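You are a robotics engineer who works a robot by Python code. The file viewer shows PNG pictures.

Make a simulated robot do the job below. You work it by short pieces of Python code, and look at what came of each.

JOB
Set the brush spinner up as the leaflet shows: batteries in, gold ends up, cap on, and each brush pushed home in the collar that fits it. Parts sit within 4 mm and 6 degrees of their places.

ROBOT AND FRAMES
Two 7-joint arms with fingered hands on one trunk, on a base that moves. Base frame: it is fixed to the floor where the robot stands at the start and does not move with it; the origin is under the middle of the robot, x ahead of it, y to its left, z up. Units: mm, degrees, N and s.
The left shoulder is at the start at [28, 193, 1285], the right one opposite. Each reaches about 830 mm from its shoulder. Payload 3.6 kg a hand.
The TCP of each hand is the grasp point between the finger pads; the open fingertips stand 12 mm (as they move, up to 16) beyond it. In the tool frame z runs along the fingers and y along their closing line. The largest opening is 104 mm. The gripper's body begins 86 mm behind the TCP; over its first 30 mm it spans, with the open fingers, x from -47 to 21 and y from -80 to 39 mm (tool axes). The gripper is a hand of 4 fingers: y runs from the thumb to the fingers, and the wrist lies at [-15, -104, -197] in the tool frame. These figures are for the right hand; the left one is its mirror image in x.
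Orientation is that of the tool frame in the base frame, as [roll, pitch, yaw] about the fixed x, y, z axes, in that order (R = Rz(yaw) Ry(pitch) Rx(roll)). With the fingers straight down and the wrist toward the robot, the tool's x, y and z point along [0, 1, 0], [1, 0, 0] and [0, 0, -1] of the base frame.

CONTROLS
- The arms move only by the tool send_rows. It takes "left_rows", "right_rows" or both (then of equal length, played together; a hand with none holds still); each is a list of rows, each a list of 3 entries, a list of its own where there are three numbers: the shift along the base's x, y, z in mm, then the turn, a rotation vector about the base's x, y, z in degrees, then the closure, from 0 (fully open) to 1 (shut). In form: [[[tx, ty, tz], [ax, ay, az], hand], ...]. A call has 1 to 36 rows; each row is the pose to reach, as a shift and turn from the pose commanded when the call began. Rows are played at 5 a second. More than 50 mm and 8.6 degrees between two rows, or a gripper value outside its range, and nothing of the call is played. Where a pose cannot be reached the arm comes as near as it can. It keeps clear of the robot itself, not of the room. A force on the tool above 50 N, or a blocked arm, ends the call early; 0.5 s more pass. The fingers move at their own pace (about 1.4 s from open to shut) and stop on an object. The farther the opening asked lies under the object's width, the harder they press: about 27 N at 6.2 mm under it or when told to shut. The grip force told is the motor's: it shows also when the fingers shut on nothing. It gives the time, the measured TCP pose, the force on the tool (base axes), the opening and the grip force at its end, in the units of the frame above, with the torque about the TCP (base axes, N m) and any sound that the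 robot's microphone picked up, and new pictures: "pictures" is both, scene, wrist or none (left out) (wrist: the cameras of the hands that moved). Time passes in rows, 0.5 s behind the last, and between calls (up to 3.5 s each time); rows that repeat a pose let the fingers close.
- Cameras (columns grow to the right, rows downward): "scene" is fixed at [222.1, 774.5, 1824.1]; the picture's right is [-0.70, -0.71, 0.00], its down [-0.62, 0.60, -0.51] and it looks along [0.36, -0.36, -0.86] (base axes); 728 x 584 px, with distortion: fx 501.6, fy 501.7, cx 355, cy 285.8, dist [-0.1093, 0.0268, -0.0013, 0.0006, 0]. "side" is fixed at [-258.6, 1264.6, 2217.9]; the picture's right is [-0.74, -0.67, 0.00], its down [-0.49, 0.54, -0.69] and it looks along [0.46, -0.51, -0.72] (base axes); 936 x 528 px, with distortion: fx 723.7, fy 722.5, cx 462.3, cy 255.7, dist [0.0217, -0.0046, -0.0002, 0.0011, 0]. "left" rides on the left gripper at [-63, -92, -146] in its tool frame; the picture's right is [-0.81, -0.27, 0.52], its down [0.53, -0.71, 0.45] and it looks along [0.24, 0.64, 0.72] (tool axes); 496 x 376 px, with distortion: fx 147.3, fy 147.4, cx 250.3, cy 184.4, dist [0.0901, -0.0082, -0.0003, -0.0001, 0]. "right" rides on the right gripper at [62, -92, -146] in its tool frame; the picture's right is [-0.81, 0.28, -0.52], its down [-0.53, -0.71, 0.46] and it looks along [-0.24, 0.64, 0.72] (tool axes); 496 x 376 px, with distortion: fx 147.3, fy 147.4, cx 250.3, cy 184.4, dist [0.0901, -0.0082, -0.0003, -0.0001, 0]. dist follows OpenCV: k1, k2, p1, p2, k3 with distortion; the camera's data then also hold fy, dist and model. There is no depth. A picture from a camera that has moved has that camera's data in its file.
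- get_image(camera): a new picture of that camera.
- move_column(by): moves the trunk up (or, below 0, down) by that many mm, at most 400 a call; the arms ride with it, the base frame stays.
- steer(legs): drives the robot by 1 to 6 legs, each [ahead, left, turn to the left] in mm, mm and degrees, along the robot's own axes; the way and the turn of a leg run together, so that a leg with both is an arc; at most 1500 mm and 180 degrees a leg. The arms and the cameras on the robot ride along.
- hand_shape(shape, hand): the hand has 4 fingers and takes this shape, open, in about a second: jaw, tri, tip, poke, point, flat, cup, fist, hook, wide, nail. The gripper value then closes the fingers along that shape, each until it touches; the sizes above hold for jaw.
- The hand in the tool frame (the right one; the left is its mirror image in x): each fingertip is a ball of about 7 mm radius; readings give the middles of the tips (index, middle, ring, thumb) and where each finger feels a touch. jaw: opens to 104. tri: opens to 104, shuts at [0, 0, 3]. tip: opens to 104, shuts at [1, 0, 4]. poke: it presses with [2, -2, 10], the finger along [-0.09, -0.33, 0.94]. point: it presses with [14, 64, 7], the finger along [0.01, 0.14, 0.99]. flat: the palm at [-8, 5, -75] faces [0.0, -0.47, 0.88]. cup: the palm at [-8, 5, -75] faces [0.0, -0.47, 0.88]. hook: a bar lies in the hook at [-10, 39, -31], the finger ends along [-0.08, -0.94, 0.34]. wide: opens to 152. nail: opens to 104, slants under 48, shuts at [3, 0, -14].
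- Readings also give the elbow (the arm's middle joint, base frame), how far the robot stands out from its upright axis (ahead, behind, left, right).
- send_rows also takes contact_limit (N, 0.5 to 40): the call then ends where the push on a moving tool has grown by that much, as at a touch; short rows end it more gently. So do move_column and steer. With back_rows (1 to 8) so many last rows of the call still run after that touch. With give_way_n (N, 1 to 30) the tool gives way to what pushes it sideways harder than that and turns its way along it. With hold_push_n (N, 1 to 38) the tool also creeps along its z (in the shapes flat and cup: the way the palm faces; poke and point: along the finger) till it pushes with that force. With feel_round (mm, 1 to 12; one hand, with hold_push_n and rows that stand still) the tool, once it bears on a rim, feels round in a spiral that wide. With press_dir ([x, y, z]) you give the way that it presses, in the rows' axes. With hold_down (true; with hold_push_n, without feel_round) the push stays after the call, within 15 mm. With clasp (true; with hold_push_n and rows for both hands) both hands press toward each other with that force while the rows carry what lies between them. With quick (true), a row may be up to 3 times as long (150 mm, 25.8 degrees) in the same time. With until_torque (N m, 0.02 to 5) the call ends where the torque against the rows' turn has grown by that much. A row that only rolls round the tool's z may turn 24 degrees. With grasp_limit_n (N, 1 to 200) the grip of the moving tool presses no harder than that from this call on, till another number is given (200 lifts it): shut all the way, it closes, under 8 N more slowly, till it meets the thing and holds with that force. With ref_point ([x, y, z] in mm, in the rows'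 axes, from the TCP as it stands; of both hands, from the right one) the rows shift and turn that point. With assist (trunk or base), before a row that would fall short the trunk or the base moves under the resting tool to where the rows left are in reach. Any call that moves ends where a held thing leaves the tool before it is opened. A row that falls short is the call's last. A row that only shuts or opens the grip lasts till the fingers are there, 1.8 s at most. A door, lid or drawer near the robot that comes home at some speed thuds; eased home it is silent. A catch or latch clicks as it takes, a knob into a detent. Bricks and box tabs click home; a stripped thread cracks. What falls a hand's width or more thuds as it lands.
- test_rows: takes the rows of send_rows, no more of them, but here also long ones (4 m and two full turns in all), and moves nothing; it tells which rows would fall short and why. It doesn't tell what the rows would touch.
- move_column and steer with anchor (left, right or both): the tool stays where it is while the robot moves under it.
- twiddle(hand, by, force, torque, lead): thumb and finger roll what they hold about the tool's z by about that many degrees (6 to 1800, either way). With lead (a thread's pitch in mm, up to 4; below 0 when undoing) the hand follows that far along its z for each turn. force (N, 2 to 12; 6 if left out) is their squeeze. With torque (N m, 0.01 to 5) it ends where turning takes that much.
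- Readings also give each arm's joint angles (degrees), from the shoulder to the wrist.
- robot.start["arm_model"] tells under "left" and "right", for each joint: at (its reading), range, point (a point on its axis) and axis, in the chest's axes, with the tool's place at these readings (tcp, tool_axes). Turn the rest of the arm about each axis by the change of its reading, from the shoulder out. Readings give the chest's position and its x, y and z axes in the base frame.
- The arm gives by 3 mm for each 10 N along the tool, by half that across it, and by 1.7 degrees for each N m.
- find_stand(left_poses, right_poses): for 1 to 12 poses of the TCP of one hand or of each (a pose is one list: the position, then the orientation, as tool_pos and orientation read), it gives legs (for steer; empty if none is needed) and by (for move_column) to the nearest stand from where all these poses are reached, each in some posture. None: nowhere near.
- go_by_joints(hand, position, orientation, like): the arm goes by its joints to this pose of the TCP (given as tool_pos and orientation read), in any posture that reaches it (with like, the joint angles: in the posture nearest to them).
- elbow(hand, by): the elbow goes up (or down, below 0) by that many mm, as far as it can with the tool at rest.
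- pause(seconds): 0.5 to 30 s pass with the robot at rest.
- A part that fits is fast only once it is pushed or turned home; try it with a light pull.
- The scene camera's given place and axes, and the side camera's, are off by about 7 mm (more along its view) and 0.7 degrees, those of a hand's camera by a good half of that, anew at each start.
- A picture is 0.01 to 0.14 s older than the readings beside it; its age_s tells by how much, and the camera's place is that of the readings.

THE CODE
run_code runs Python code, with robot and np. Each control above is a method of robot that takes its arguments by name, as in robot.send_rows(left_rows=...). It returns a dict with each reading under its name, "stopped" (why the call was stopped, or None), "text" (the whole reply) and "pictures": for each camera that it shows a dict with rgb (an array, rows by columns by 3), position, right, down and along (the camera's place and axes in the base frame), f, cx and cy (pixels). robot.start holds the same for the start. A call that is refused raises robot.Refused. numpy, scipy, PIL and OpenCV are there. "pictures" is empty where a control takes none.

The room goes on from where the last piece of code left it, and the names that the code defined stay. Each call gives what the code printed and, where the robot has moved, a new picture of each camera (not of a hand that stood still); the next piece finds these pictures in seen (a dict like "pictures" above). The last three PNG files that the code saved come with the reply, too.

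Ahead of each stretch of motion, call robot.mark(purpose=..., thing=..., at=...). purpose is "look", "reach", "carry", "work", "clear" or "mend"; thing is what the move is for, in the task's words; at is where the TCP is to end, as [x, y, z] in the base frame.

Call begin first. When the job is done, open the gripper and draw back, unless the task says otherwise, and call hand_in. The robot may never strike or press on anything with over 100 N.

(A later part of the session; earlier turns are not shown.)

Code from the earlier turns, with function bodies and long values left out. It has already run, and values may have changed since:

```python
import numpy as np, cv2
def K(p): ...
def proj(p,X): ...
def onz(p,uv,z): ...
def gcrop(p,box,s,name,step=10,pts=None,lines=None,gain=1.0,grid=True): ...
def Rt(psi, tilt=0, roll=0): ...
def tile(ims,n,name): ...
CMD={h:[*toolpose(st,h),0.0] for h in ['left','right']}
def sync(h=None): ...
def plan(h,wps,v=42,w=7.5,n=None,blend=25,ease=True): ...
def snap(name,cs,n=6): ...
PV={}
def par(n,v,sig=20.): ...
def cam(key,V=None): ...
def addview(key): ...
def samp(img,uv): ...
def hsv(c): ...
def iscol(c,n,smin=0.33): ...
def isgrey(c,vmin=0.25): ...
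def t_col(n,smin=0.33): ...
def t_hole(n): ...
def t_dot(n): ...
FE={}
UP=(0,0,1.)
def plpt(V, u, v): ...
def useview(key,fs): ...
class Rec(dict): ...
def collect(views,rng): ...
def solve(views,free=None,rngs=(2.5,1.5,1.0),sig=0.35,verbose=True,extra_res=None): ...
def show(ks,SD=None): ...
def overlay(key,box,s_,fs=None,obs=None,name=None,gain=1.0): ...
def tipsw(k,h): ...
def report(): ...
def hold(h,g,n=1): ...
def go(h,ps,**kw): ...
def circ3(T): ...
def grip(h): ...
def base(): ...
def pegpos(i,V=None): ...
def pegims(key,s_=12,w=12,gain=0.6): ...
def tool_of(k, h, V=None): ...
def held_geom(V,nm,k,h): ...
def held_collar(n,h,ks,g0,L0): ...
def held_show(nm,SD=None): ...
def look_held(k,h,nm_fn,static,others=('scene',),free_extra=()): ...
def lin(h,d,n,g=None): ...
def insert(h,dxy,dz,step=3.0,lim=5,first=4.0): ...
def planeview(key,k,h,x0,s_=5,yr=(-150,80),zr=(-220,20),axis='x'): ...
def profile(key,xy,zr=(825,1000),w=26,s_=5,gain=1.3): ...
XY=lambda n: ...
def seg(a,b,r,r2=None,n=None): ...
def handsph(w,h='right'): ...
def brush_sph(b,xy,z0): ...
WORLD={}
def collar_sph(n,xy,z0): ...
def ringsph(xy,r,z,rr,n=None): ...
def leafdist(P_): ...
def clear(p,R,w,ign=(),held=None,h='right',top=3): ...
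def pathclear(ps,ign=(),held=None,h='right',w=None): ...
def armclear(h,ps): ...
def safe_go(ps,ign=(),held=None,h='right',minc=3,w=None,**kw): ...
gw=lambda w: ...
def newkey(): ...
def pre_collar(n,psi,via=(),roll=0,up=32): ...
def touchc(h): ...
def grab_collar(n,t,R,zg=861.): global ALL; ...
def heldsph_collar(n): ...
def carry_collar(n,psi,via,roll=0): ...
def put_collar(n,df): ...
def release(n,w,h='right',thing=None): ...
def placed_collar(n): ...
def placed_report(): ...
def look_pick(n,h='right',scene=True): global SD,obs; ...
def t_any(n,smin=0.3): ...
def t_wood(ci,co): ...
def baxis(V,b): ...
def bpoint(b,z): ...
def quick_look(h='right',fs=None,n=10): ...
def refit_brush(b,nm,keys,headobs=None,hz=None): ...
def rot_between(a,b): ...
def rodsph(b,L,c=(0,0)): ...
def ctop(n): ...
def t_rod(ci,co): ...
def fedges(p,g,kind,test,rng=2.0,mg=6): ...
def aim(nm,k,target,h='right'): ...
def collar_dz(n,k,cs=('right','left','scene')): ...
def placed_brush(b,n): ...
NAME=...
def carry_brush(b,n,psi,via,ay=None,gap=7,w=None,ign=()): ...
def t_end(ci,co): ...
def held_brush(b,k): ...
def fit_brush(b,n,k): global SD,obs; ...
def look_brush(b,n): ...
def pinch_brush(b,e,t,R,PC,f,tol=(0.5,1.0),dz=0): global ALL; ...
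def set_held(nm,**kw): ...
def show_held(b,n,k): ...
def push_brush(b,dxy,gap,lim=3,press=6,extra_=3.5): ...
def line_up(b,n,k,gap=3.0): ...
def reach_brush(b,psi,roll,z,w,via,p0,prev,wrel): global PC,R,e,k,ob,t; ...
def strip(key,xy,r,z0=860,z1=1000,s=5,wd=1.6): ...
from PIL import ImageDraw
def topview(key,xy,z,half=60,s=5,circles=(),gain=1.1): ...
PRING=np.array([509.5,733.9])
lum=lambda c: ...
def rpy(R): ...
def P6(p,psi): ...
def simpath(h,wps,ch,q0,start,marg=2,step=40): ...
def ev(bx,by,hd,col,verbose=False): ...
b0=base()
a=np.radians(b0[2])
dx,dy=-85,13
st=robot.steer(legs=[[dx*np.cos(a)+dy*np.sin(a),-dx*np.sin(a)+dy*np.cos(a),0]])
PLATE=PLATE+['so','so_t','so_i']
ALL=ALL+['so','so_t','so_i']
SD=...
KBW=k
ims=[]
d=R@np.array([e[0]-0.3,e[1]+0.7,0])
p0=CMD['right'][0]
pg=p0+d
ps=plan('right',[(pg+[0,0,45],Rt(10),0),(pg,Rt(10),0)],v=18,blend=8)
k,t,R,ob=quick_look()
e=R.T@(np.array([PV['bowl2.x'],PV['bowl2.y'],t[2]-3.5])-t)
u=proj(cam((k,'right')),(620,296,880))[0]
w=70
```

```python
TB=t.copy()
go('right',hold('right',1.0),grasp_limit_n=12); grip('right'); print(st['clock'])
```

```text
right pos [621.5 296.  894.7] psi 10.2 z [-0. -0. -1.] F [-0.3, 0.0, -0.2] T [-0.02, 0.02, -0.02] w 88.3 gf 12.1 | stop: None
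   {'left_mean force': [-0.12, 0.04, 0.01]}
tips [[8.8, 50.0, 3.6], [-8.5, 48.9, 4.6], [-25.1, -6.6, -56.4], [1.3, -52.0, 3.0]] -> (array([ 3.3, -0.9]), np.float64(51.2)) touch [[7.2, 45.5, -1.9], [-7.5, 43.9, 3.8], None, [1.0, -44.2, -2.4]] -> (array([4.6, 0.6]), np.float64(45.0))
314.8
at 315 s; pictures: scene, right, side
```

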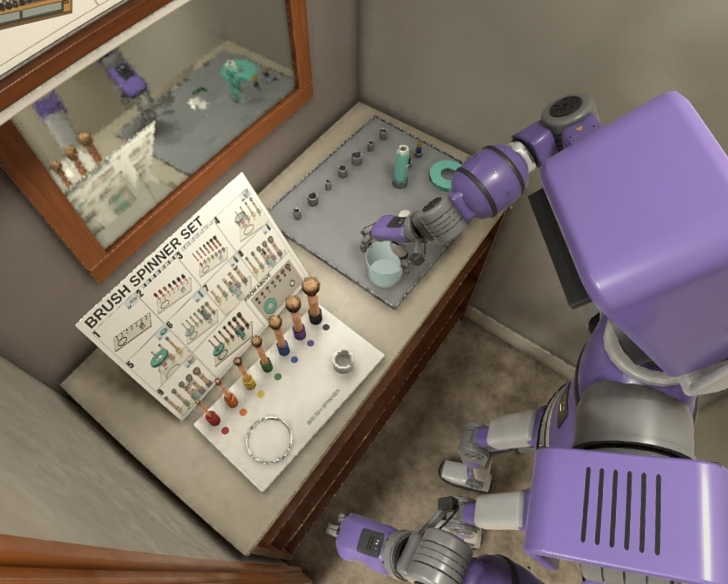

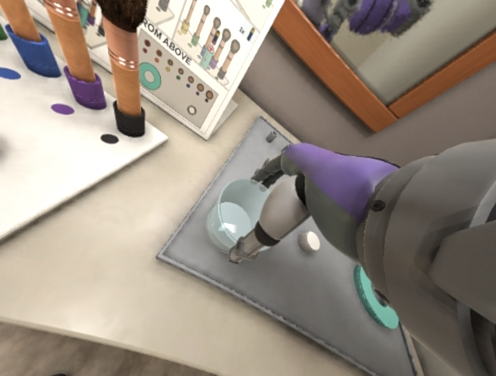

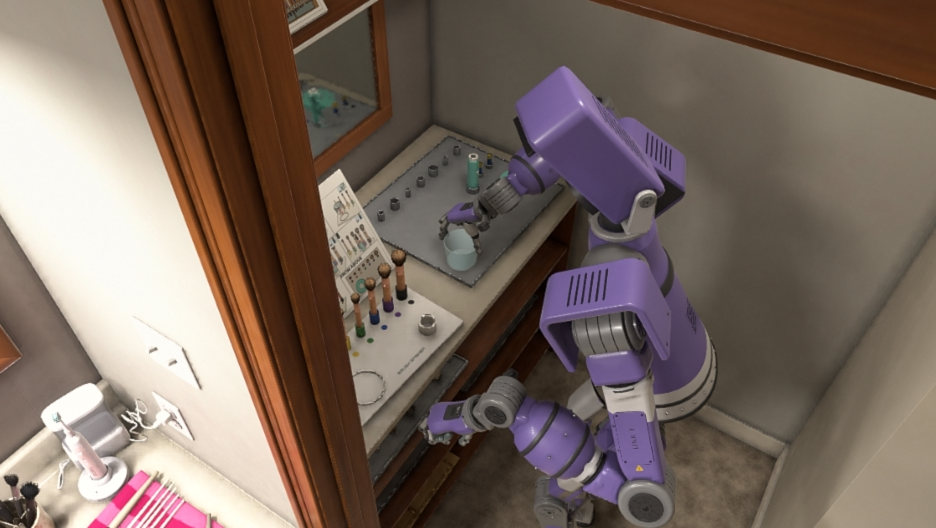

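```python
def bowl_sph(c,z0):
    return np.vstack([np.array([[c[0]+(r-6)*np.cos(a),c[1]+(r-6)*np.sin(a),z0+h_,6] for a in np.arange(0,6.28,0.25)]) for r,h_ in((39,6),(41,20),(43,35),(44.5,50),(46,64))])
WORLD.pop('bowl',None); ALL=[x for x in ALL if x!='bowl2']
WORLD['sock']=np.array([[523.3+15*np.cos(a),519.3+15*np.sin(a),z_,7] for a in np.arange(0,6.28,0.5) for z_ in(845,858)])
LB=TB[2]-PV['zt']; print(LB)
hs=bowl_sph((0.5,-0.8),0); hs[:,2]=LB-hs[:,2]
p0=CMD['right'][0]; Rg=Rt(40); tgt=np.r_[PRING,PV['zp']+LB+8]-Rg@np.array([0.5,-0.8,0])
robot.mark(purpose='carry',thing='bowl',at=[float(x) for x in tgt-[0,0,8]])
ps=plan('right',[(p0+[-3,5,56],None,1),((540,470,953),Rt(22),1),(tgt+[0,-20,38],Rg,1),(tgt,Rg,1)],v=34,blend=24); print(len(ps))
safe_go(ps,held=hs,w=88); grip('right')
k=newkey(); snap(k,['right','left','scene'],n=5); useview((k,'right'),PLATE); addview((k,'left'))
solve({(k,'right'):PLATE,(k,'left'):PLATE},free=lambda x:x.startswith(k+'.'),rngs=(2,1))
par('Hbw.gx',0.5,3);par('Hbw.gy',-0.8,1.5);par('Hbw.L',LB-3.3,1.5);par('Hbw.ax',0,3);par('Hbw.ay',0,3)
def held_bowl(k):
    FE['Hbw'+k]=dict(fn=lambda V:(*held_geom(V,'Hbw',k,'right'),38.5,8,V['bowl.r'],V['bowl.h']),kind='st',test=lambda ci,co:(ci[:,1]-ci[:,0]>co[:,1]-co[:,0]+5)&isgrey(co))
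    return 'Hbw'+k
f=held_bowl(k)
SD,ob=solve({(k,c):[f] for c in('right','left','scene')},free=lambda x:x.startswith('Hbw.'),rngs=(3,2,1.2,1)); held_show('Hbw',SD)
Bw,Aw=held_geom(PV,'Hbw',k,'right'); print('base',Bw.round(1),Aw.round(3),'diff',(np.r_[PRING,PV['zp']]-Bw).round(1))
FE['pring']=dict(fn=lambda V:((PRING[0],PRING[1],V['zp']),UP,44.4,0,44.4,2.0),kind='c',test=None)
ims=[]
for c,w in(('right',60),('left',36),('scene',40)):
    u=proj(cam((k,c)),Bw+Aw*30)[0]; ims.append(overlay((k,c),(u[0]-w,u[1]-w,u[0]+w,u[1]+w),300/w,fs=[f,'pring'],obs=ob,gain=1.1))
tile(ims,3,'a.png')
```

```text
61.91655537242377
18
clearance [(14.4, 7, 'middle', 'p_b5'), (21.4, 9, 'middle', 'p_b2'), (22.8, 10, 'held', 'sock'), (31.5, 12, 'middle', 'p_b7')]
arm (140, 17, 'p_b5') ikerr 0.0 q [ 69.   4. -77.  78.  21. -74.  64.]
right pos [510.6 733.9 905.2] psi 40.1 z [ 0.004 -0.005 -1.   ] F [0.4, -0.5, -1.1] T [0.01, 0.03, -0.03] w 85.2 gf 11.8 | stop: None
tips [[9.5, 49.2, 4.4], [-8.5, 48.9, 4.6], [-24.9, -5.2, -65.5], [0.1, -50.2, 3.5]] -> (array([ 1.3, -0.2]), np.float64(50.0)) touch [[7.1, 46.1, -0.3], [-8.3, 44.2, 4.0], None, [1.1, -44.8, -2.6]] -> (array([4.9, 0.6]), np.float64(45.6))
edges 622 mad 0.17
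edges 77 mad 0.34
Hbw.gx=-2.45(0.31)  Hbw.gy=-1.46(0.48)  Hbw.L=58.80(0.65)  Hbw.ax=-3.70(0.78)  Hbw.ay=-3.46(1.15)
bottom in tool [ 1.34  2.08 61.87]
base [512.2 734.6 843.3] [-0.008 -0.084  0.996] diff [-2.7 -0.7 -7.1]
at 319 s; pictures: scene, right, side, a.png
```

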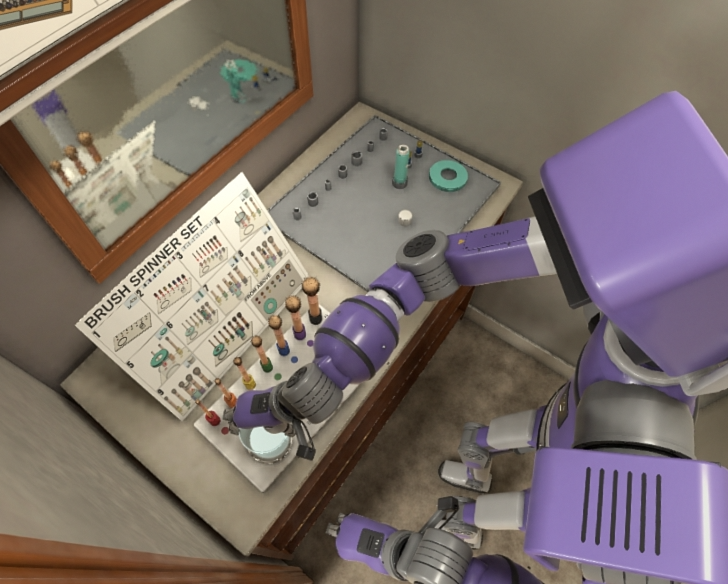

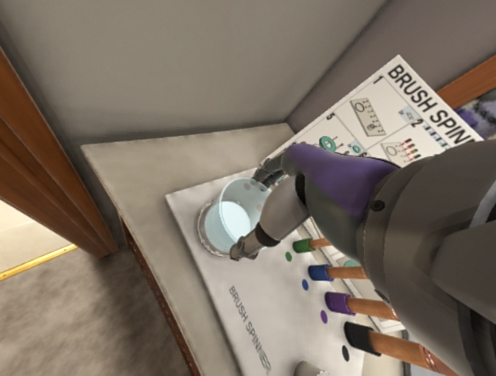

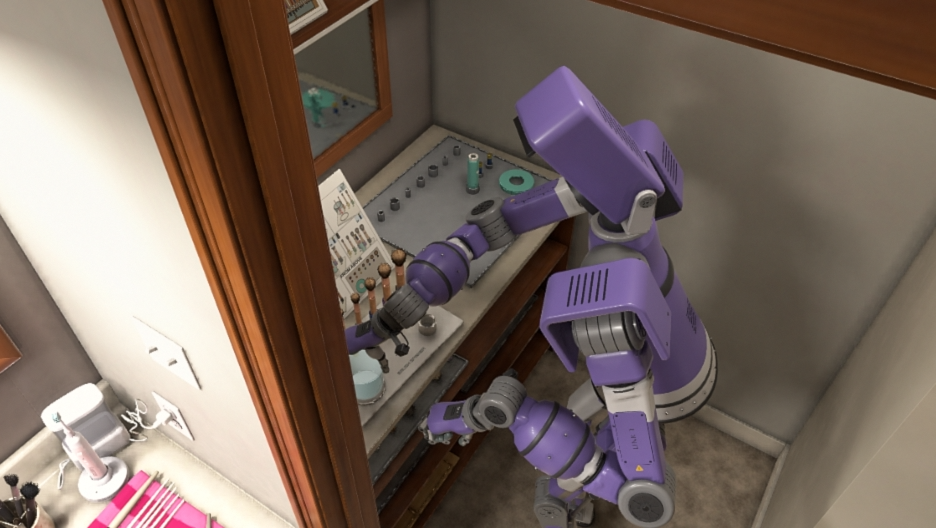

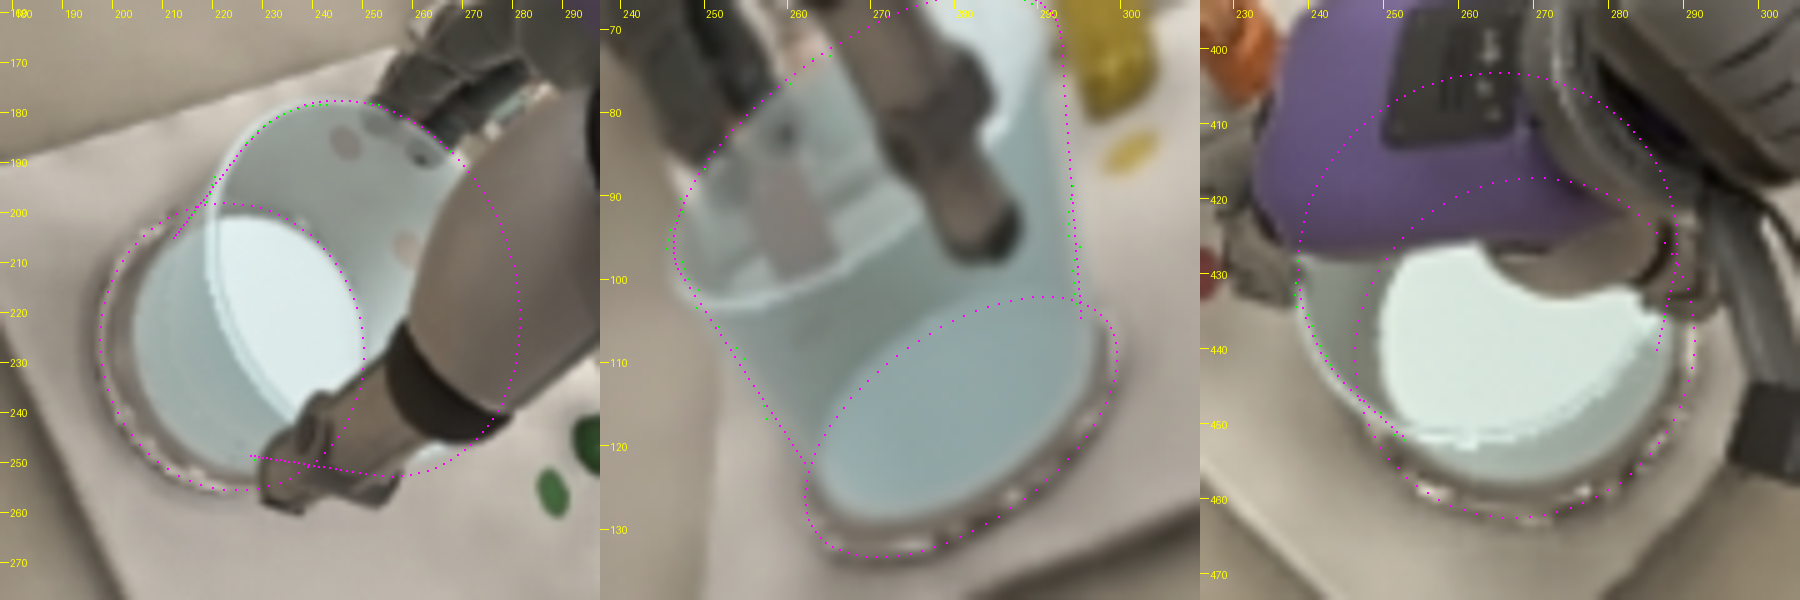

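```python
set_held('Hbw',gx=0.5,gy=-0.8,L=LB-3.3,ax=0,ay=0)
par('bw.rb',37.5,2); par('bw.hb',1.5,1.5)
def held_bowl(k):
    FE['Hbw'+k]=dict(fn=lambda V:(*held_geom(V,'Hbw',k,'right'),V['bw.rb'],V['bw.hb'],V['bowl.r'],V['bowl.h']),kind='st',test=lambda ci,co:(ci[:,1]-ci[:,0]>co[:,1]-co[:,0]+5)&isgrey(co))
    FE['Hbw'+k+'b']=dict(fn=lambda V:(*held_geom(V,'Hbw',k,'right'),V['bw.rb'],-5,V['bw.rb'],V['bw.hb']),kind='c',test=lambda ci,co:(lum(ci)>1.12*lum(co))&(ci[:,2]>ci[:,0]+3)&(lum(co)>270))
    FE['Hbw'+k+'r']=dict(fn=lambda V:(*held_geom(V,'Hbw',k,'right'),V['bw.rb'],V['bw.hb'],V['bowl.r'],V['bowl.h']),kind='c',test=lambda ci,co:(ci[:,1]-ci[:,0]>co[:,1]-co[:,0]+5)&isgrey(co)&(lum(co)>270))
    return ['Hbw'+k,'Hbw'+k+'b','Hbw'+k+'r']
fs=held_bowl(k)
SD,ob=solve({(k,c):fs for c in('right','left','scene')},free=lambda x:x.startswith(('Hbw.','bw.')),rngs=(2.5,2,1.2,1)); held_show('Hbw',SD); show(['bw.rb','bw.hb'],SD)
Bw,Aw=held_geom(PV,'Hbw',k,'right'); print('base',Bw.round(1),Aw.round(3),'diff',(np.r_[PRING,PV['zp']]-Bw).round(1))
ims=[]
for c,w in(('right',50),('left',36),('scene',34)):
    u=proj(cam((k,c)),Bw+Aw*30)[0]; ims.append(overlay((k,c),(u[0]-w,u[1]-w,u[0]+w,u[1]+w),300/w,fs=fs,obs=ob,gain=1.1))
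tile(ims,3,'a.png')
```

```text
edges 241 mad 0.23
Hbw.gx=-0.66(0.20)  Hbw.gy=-3.64(0.29)  Hbw.L=58.82(0.28)  Hbw.ax=-1.33(0.24)  Hbw.ay=-2.00(0.37)
bottom in tool [ 0.7  -1.59 62.07]
bw.rb=38.37(0.21)  bw.hb=1.75(0.46)
base [509.8 731.8 843.1] [-0.015 -0.036  0.999] diff [-0.3  2.1 -6.9]
at 319 s; pictures: a.png
```

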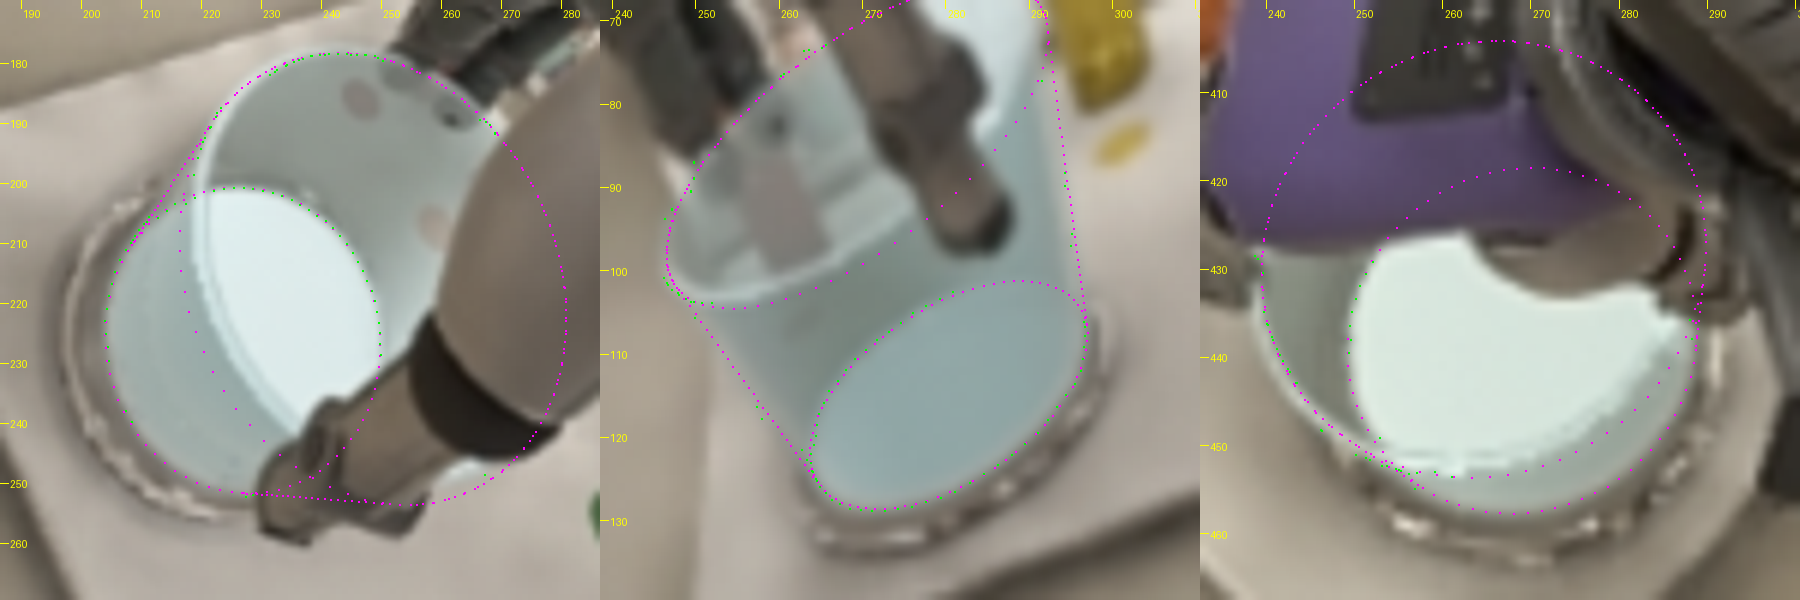

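```python
insert('right',(-0.2,1.6),11,step=2.0,lim=2.5,first=2.5)
k=newkey(); snap(k,['right','left','scene'],n=5); useview((k,'right'),PLATE); addview((k,'left'))
solve({(k,'right'):PLATE,(k,'left'):PLATE},free=lambda x:x.startswith(k+'.'),rngs=(2,1))
held_bowl(k); Bw,Aw=held_geom(PV,'Hbw',k,'right'); print('base',Bw.round(1),Aw.round(3),'diff',(np.r_[PRING,PV['zp']]-Bw).round(1))
fs=['Hbw'+k,'Hbw'+k+'b','Hbw'+k+'r']
ims=[]
for c,w in(('right',50),('left',36),('scene',34)):
    u=proj(cam((k,c)),Bw+Aw*30)[0]; ims.append(overlay((k,c),(u[0]-w,u[1]-w,u[0]+w,u[1]+w),300/w,fs=fs,obs=[],gain=1.1))
tile(ims,3,'a.png')
```

```text
right pos [511.1 735.  898.3] psi 40.2 z [ 0.002 -0.003 -1.   ] F [0.5, 0.2, 1.1] T [-0.04, 0.05, 0.02] w 86.4 gf 12.5 | stop: stopped in row 6 (right hand): the force on the tool changed by as much as was asked; the commanded pose now lies on the row's line, as far along as the tool got
   {'stopped in row 6 (right hand)': "the force on the tool changed by as much as was asked; the commanded pose now lies on the row's line, as far along as the tool got"}
went down 6.9
edges 633 mad 0.17
base [509.  733.7 836.6] [-0.015 -0.039  0.999] diff [ 0.5  0.2 -0.4]
at 321 s; pictures: scene, right, side, a.png
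```

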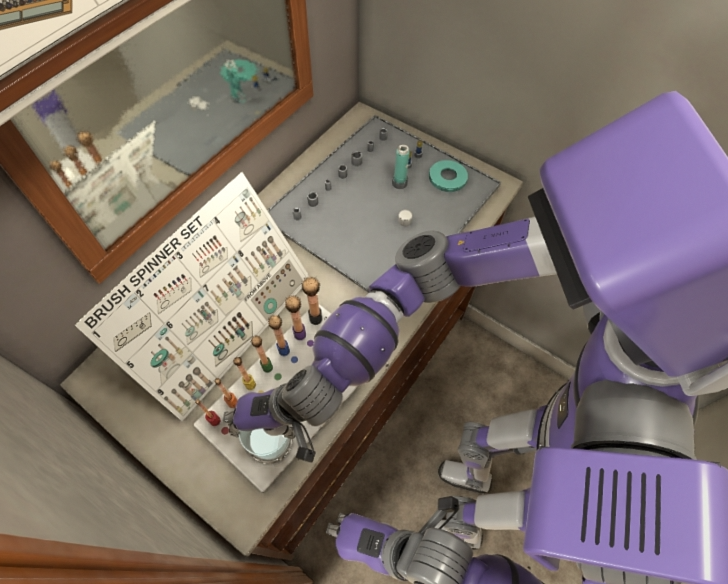

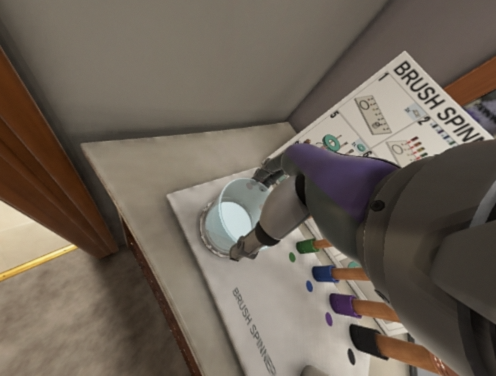

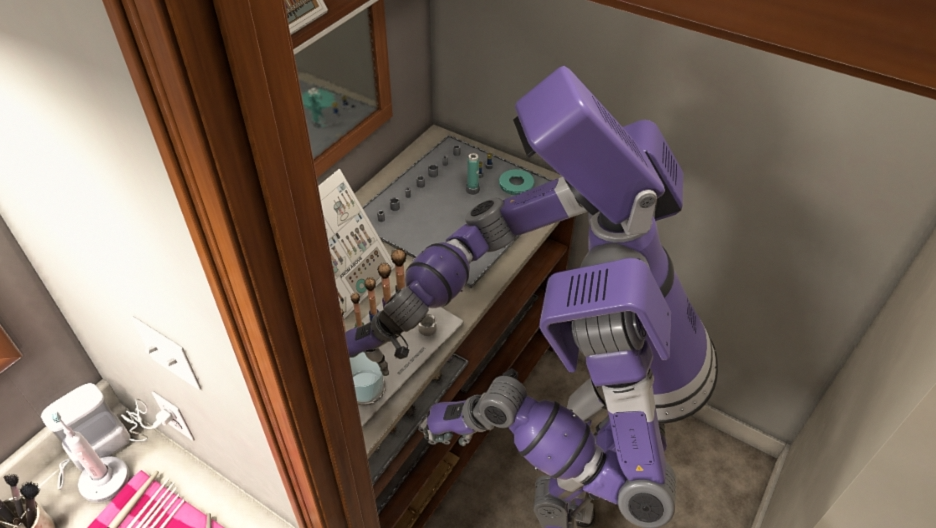

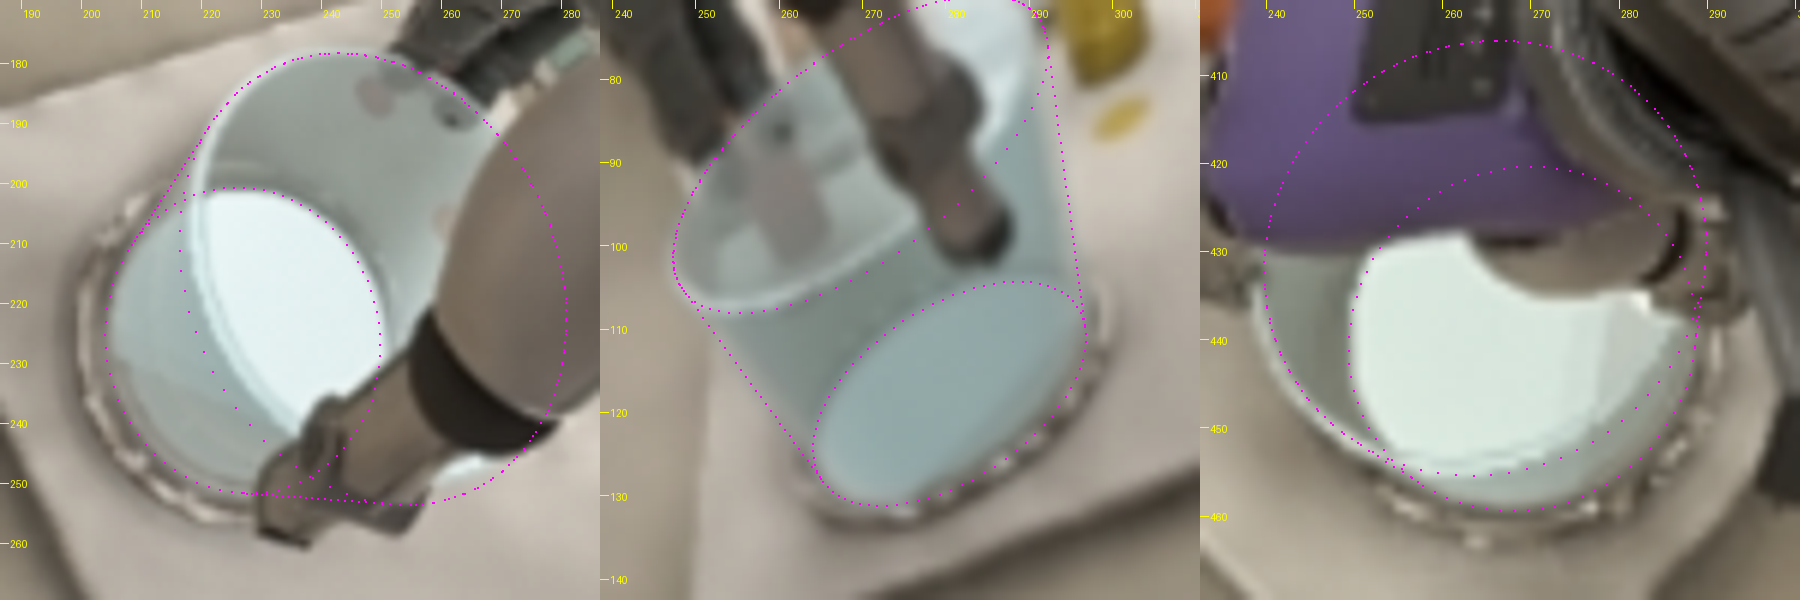

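```python
p0=release('bowl',102,thing='bowl'); print(st.get('right_touch'),st['right_fingertips'])
assert st.get('right_touch') is None
WORLD['p_bowl']=bowl_sph(PRING,PV['zp'])
print('tray edge',[onz(cam((KBW,'scene')),uv,836).round() for uv in ((376,117),(501,184),(396,307))])
psi=-22; R=Rt(psi); RC=np.array([PV['ring.x'],PV['ring.y'],0]); pg=RC+R@np.array([0,36.2,0]); pg[2]=853
robot.mark(purpose='reach',thing='splash ring',at=[float(pg[0]),float(pg[1]),847.0])
g=gw(48)
ps=plan('right',[(p0+[0,0,48],None,0),((515,520,955),Rt(22),gw(70)),((560,380,955),Rt(8),g),((660,130,945),Rt(-15),g),(pg+[-4,8,50],R,g),(pg,R,g)],v=42,blend=24); print(len(ps))
print('own',pathclear(ps[:5],[x for x in WORLD if x!='p_bowl']))
safe_go(ps,ign=('p_bowl','ring'))
k,t,R,ob=quick_look(n=6); e=R.T@(RC+[0,0,843.5]-t); print(t.round(1),e.round(2),st['right_fingertips'],st.get('right_touch'))
u=proj(cam((k,'right')),RC+[0,0,845])[0]; w=60; box=(u[0]-w,u[1]-w,u[0]+w,u[1]+w)
tile([overlay((k,'right'),box,450/w,fs=['ring','ring_h'],obs=ob,gain=1.3),gcrop(cam((k,'right')),box,450/w,None,gain=1.3)],2,'a.png')
```

```text
None [[9.1, 57.7, 3.1], [-8.8, 58.4, 4.2], [-24.6, -6.4, -56.0], [-0.4, -59.9, 3.0]]
tray edge [array([[1002.,  -70.,  836.]]), array([[ 594., -122.,  836.]]), array([[538., 342., 836.]])]
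25
clearance [(3.7, 0, 'thumb', 'p_bowl')]
own 3.7
clearance [(4.5, 24, 'index', 'table'), (23.5, 23, 'index', 'bat1'), (25.6, 19, 'index', 'sp'), (33.2, 8, 'middle', 'p_b5')]
arm (82, 24, 'wall') ikerr 0.0 q [ 37.  86. -68.  69.  53. -21.  74.]
right pos [741.  -55.  852.9] psi -22.2 z [ 0.001  0.003 -1.   ] F [-1.0, -0.7, 0.5] T [-0.03, 0.01, -0.01] w 49.0 gf 0.1 | stop: None
edges 144 mad 0.21
[741.5 -54.7 853.5] [  1.05 -35.39  10.09] [[9.0, 32.4, 4.1], [-7.8, 31.9, 4.1], [-25.4, -7.8, -55.7], [0.2, -33.0, 3.2]] None
at 328 s; pictures: scene, right, side, a.png
```

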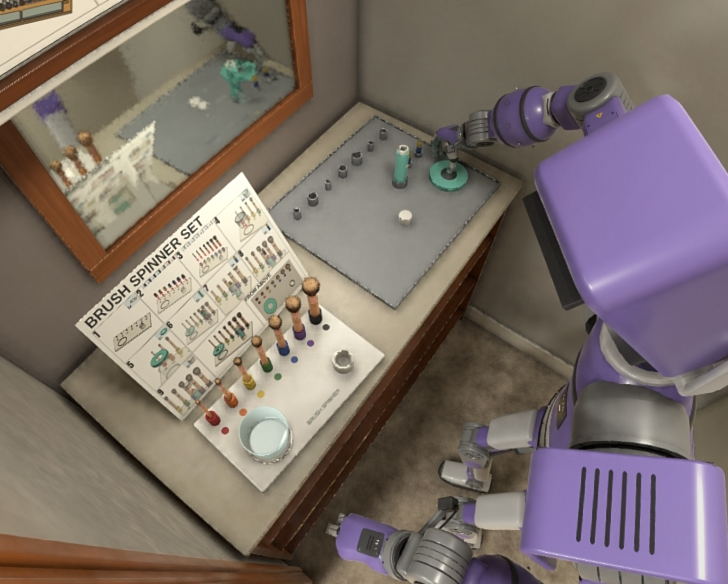

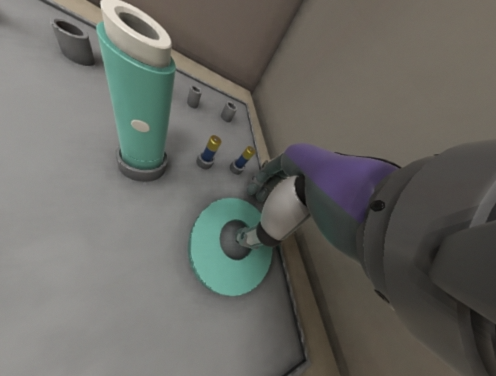

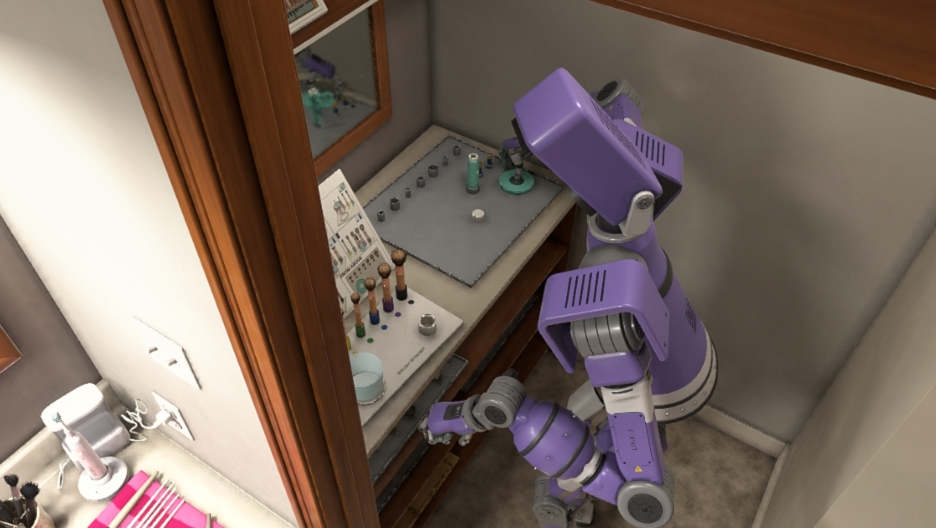

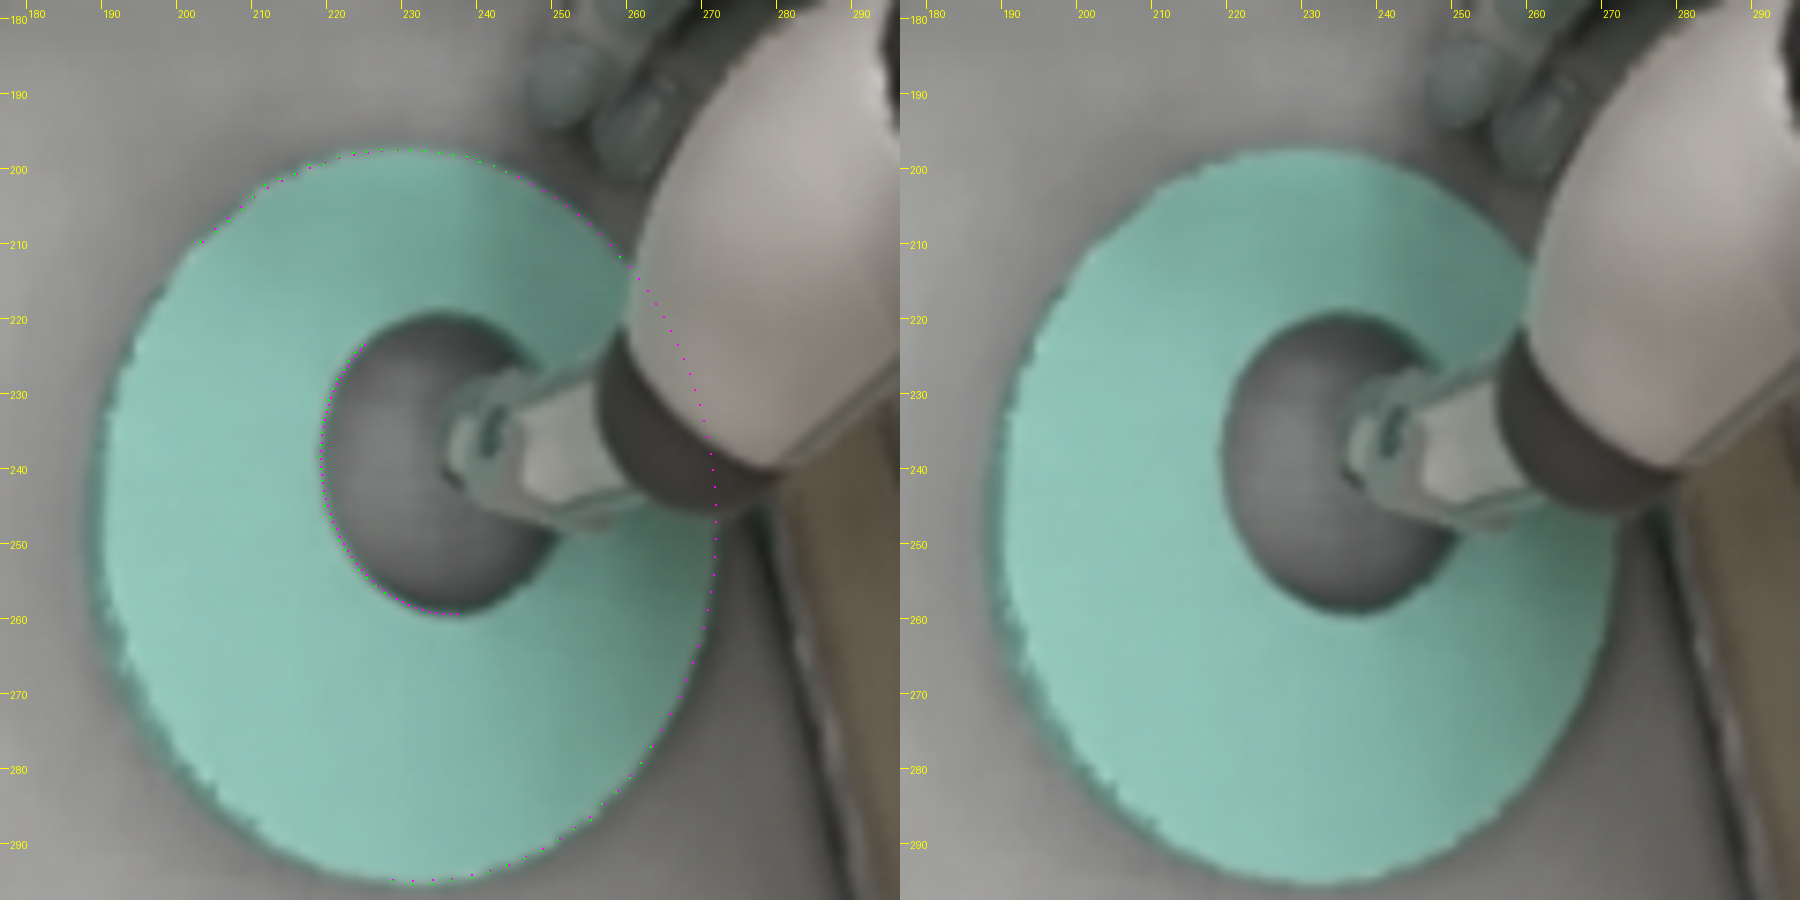

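```python
KRG=k
ims=[]
for key,w in (((KBW,'right'),32),((KRG,'right'),56),(('s57','scene'),24),((KBW,'side'),22)):
    if key[1]=='scene':
        k2=newkey(); snap(k2,['scene','side'],n=6); key=(k2,'scene')
    if key[1]=='side': key=(k2,'side')
    p=cam(key); u=proj(p,RC+[0,0,843])[0]; box=(u[0]-w,u[1]-w,u[0]+w,u[1]+w); s=450/w
    im=gcrop(p,box,s,None,gain=1.5).convert('RGB'); d=ImageDraw.Draw(im)
    for r_,z_,col in ((50.1,846.6,(255,0,255)),(50.1,840,(255,255,0)),(50.1,833.6,(255,0,0)),(21.5,846.6,(255,0,255)),(21.5,843,(0,255,255)),(21.5,840,(255,255,0))):
        for uv in proj(p,[[RC[0]+r_*np.cos(a),RC[1]+r_*np.sin(a),z_] for a in np.arange(0,6.28,0.15)]):
            X,Y=(uv[0]-box[0]+0.5)*s,(uv[1]-box[1]+0.5)*s; d.ellipse([X-1.5,Y-1.5,X+1.5,Y+1.5],fill=col)
    ims.append(im)
tile(ims,2,'a.png')
```

```text
at 328 s; pictures: a.png
```

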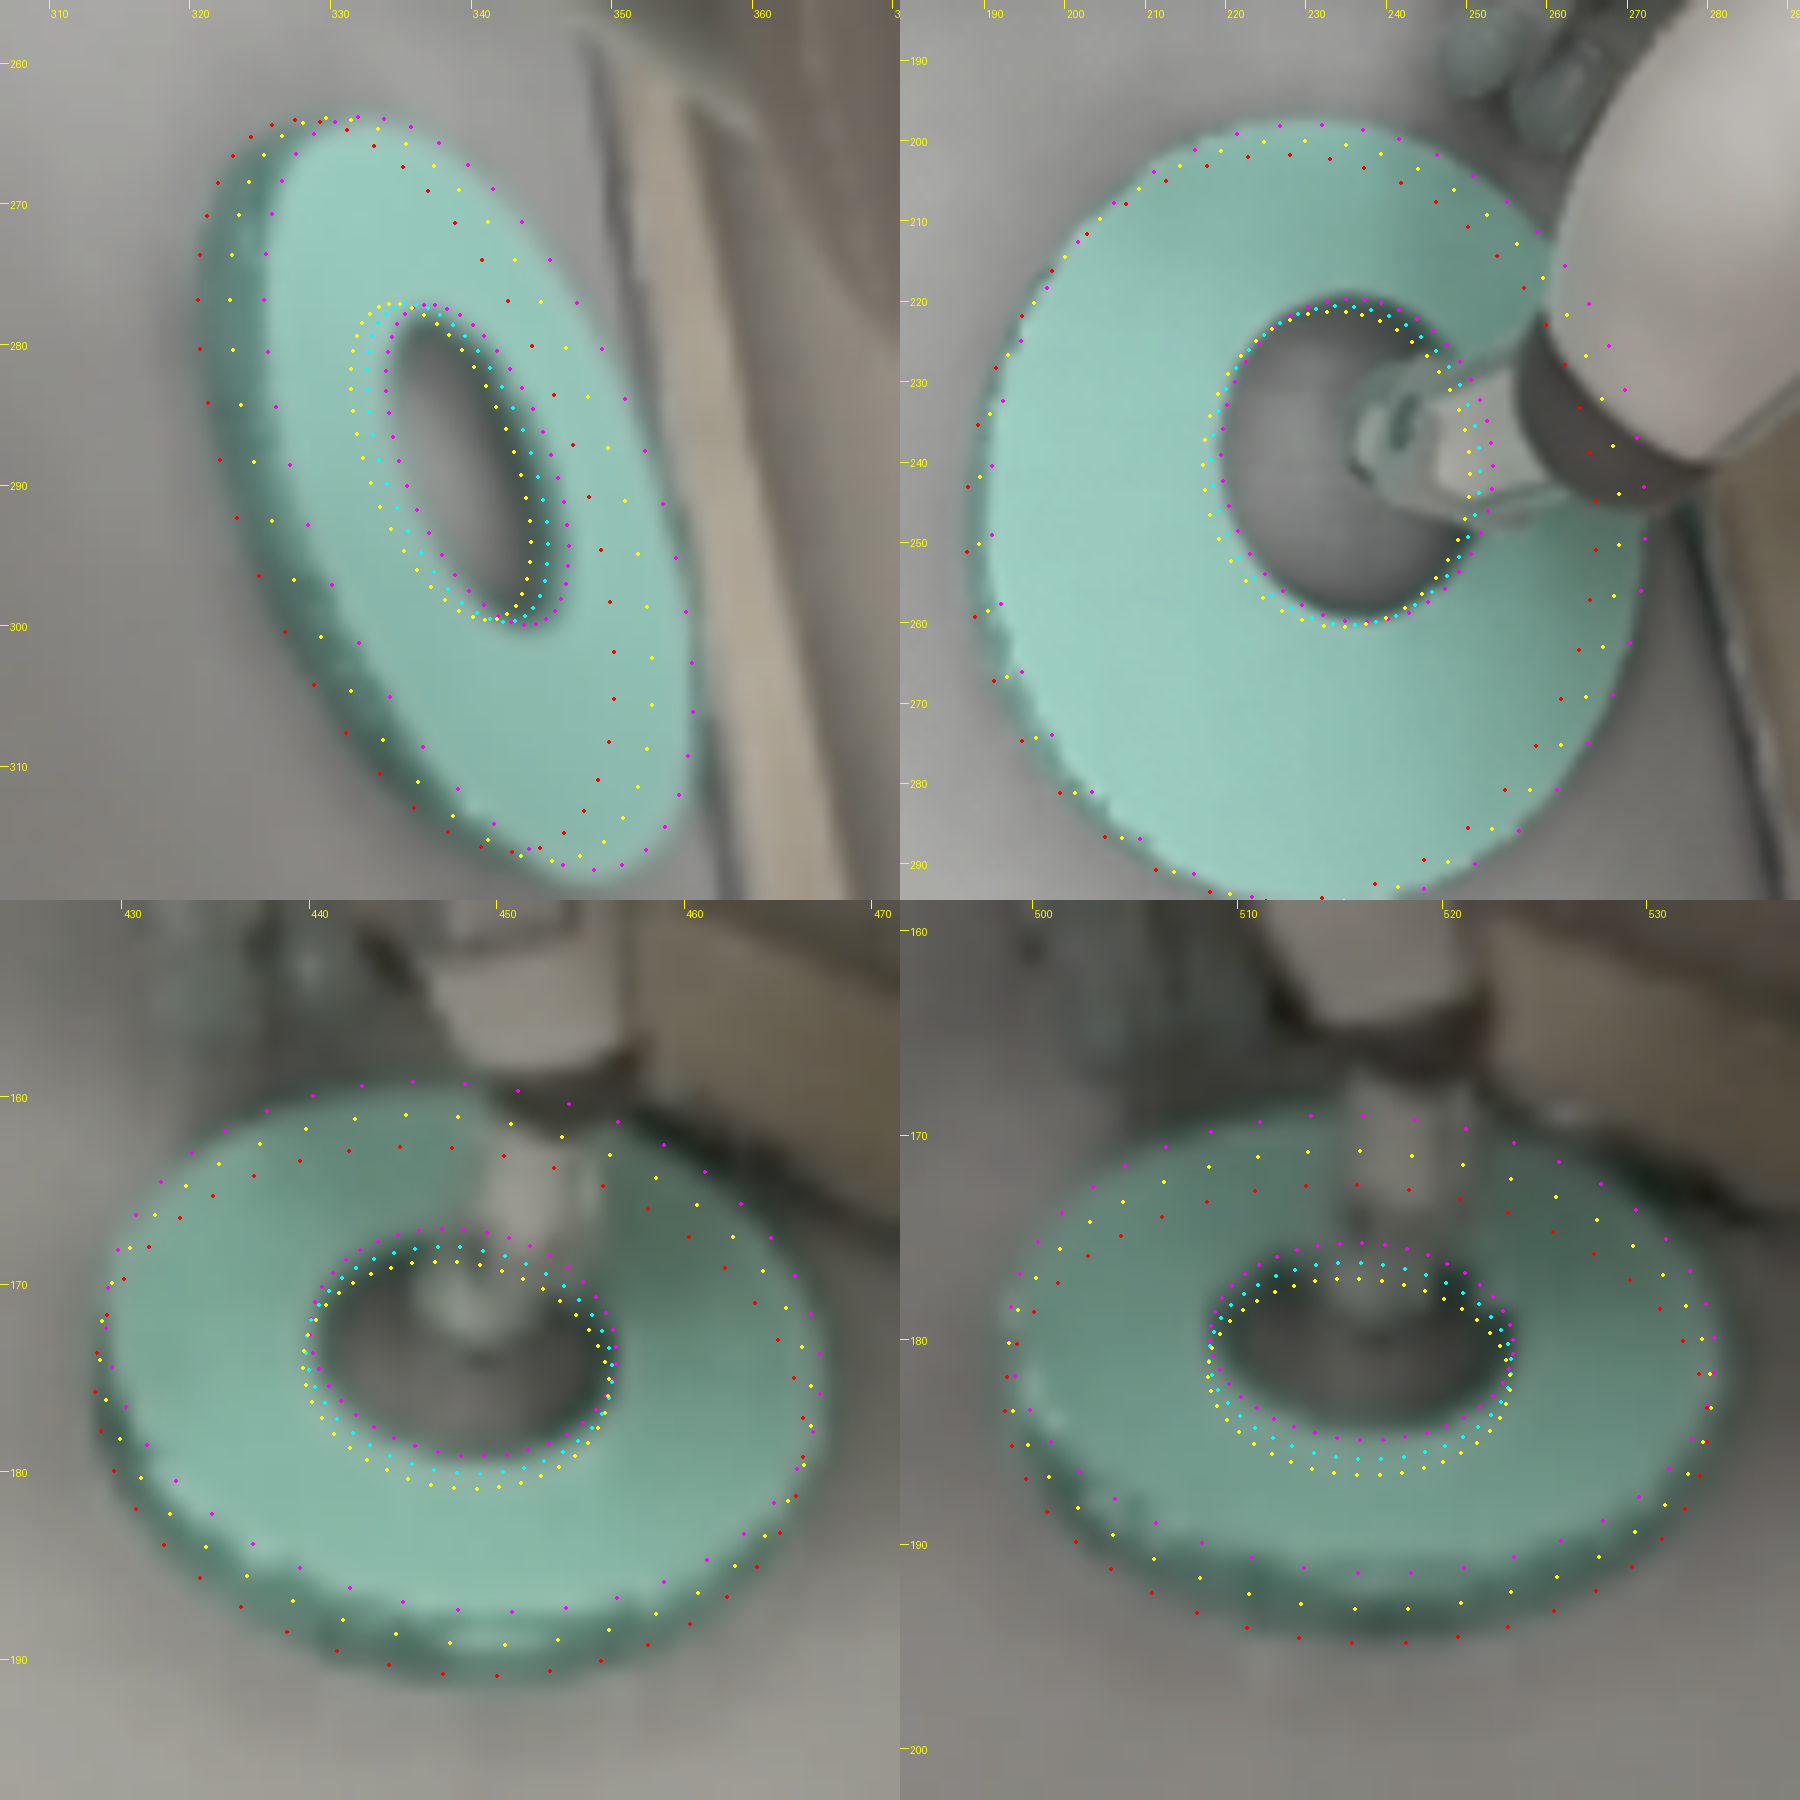

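```python
d=R@np.array([0.5,0,0]); d[2]=847.4-t[2]
p1=CMD['right'][0]+d; Rg=CMD['right'][1]; g=CMD['right'][2]
go('right',[(CMD['right'][0]+d*0.6,Rg,g),(p1,Rg,g),(p1,Rg,g),(p1,Rg,1.0)],grasp_limit_n=12); grip('right')
k,t,R,ob=quick_look(n=5); e=R.T@(RC+[0,0,PV['zt']]-t); print(t.round(1),e.round(2))
u=proj(cam((k,'right')),RC+[0,0,845])[0]; w=60; box=(u[0]-w,u[1]-w,u[0]+w,u[1]+w)
tile([overlay((k,'right'),box,400/w,fs=['ring','ring_h'],obs=ob,gain=1.3)],1,'a.png')
```

```text
right pos [742.6 -53.8 849.8] psi -22.3 z [ 0.003  0.003 -1.   ] F [1.1, 0.1, 6.9] T [0.03, -0.02, 0.0] w 21.9 gf 6.0 | stop: None
   {'left_mean force': [0.05, 0.0, -0.05]}
tips [[8.1, 12.0, 2.5], [-8.5, 14.7, 2.7], [-25.0, -7.4, -60.2], [0.0, -14.5, 1.5]] -> (array([-2.3,  0.7]), np.float64(15.3)) touch [[8.5, 11.7, 8.2], [-6.8, 11.7, 9.0], None, [-2.5, -15.9, 8.9]] -> (array([ 0.8, -1.2]), np.float64(15.0))
edges 154 mad 0.17
[741.9 -53.5 850.2] [ -0.38 -35.4   16.78]
at 330 s; pictures: scene, right, side, a.png
```

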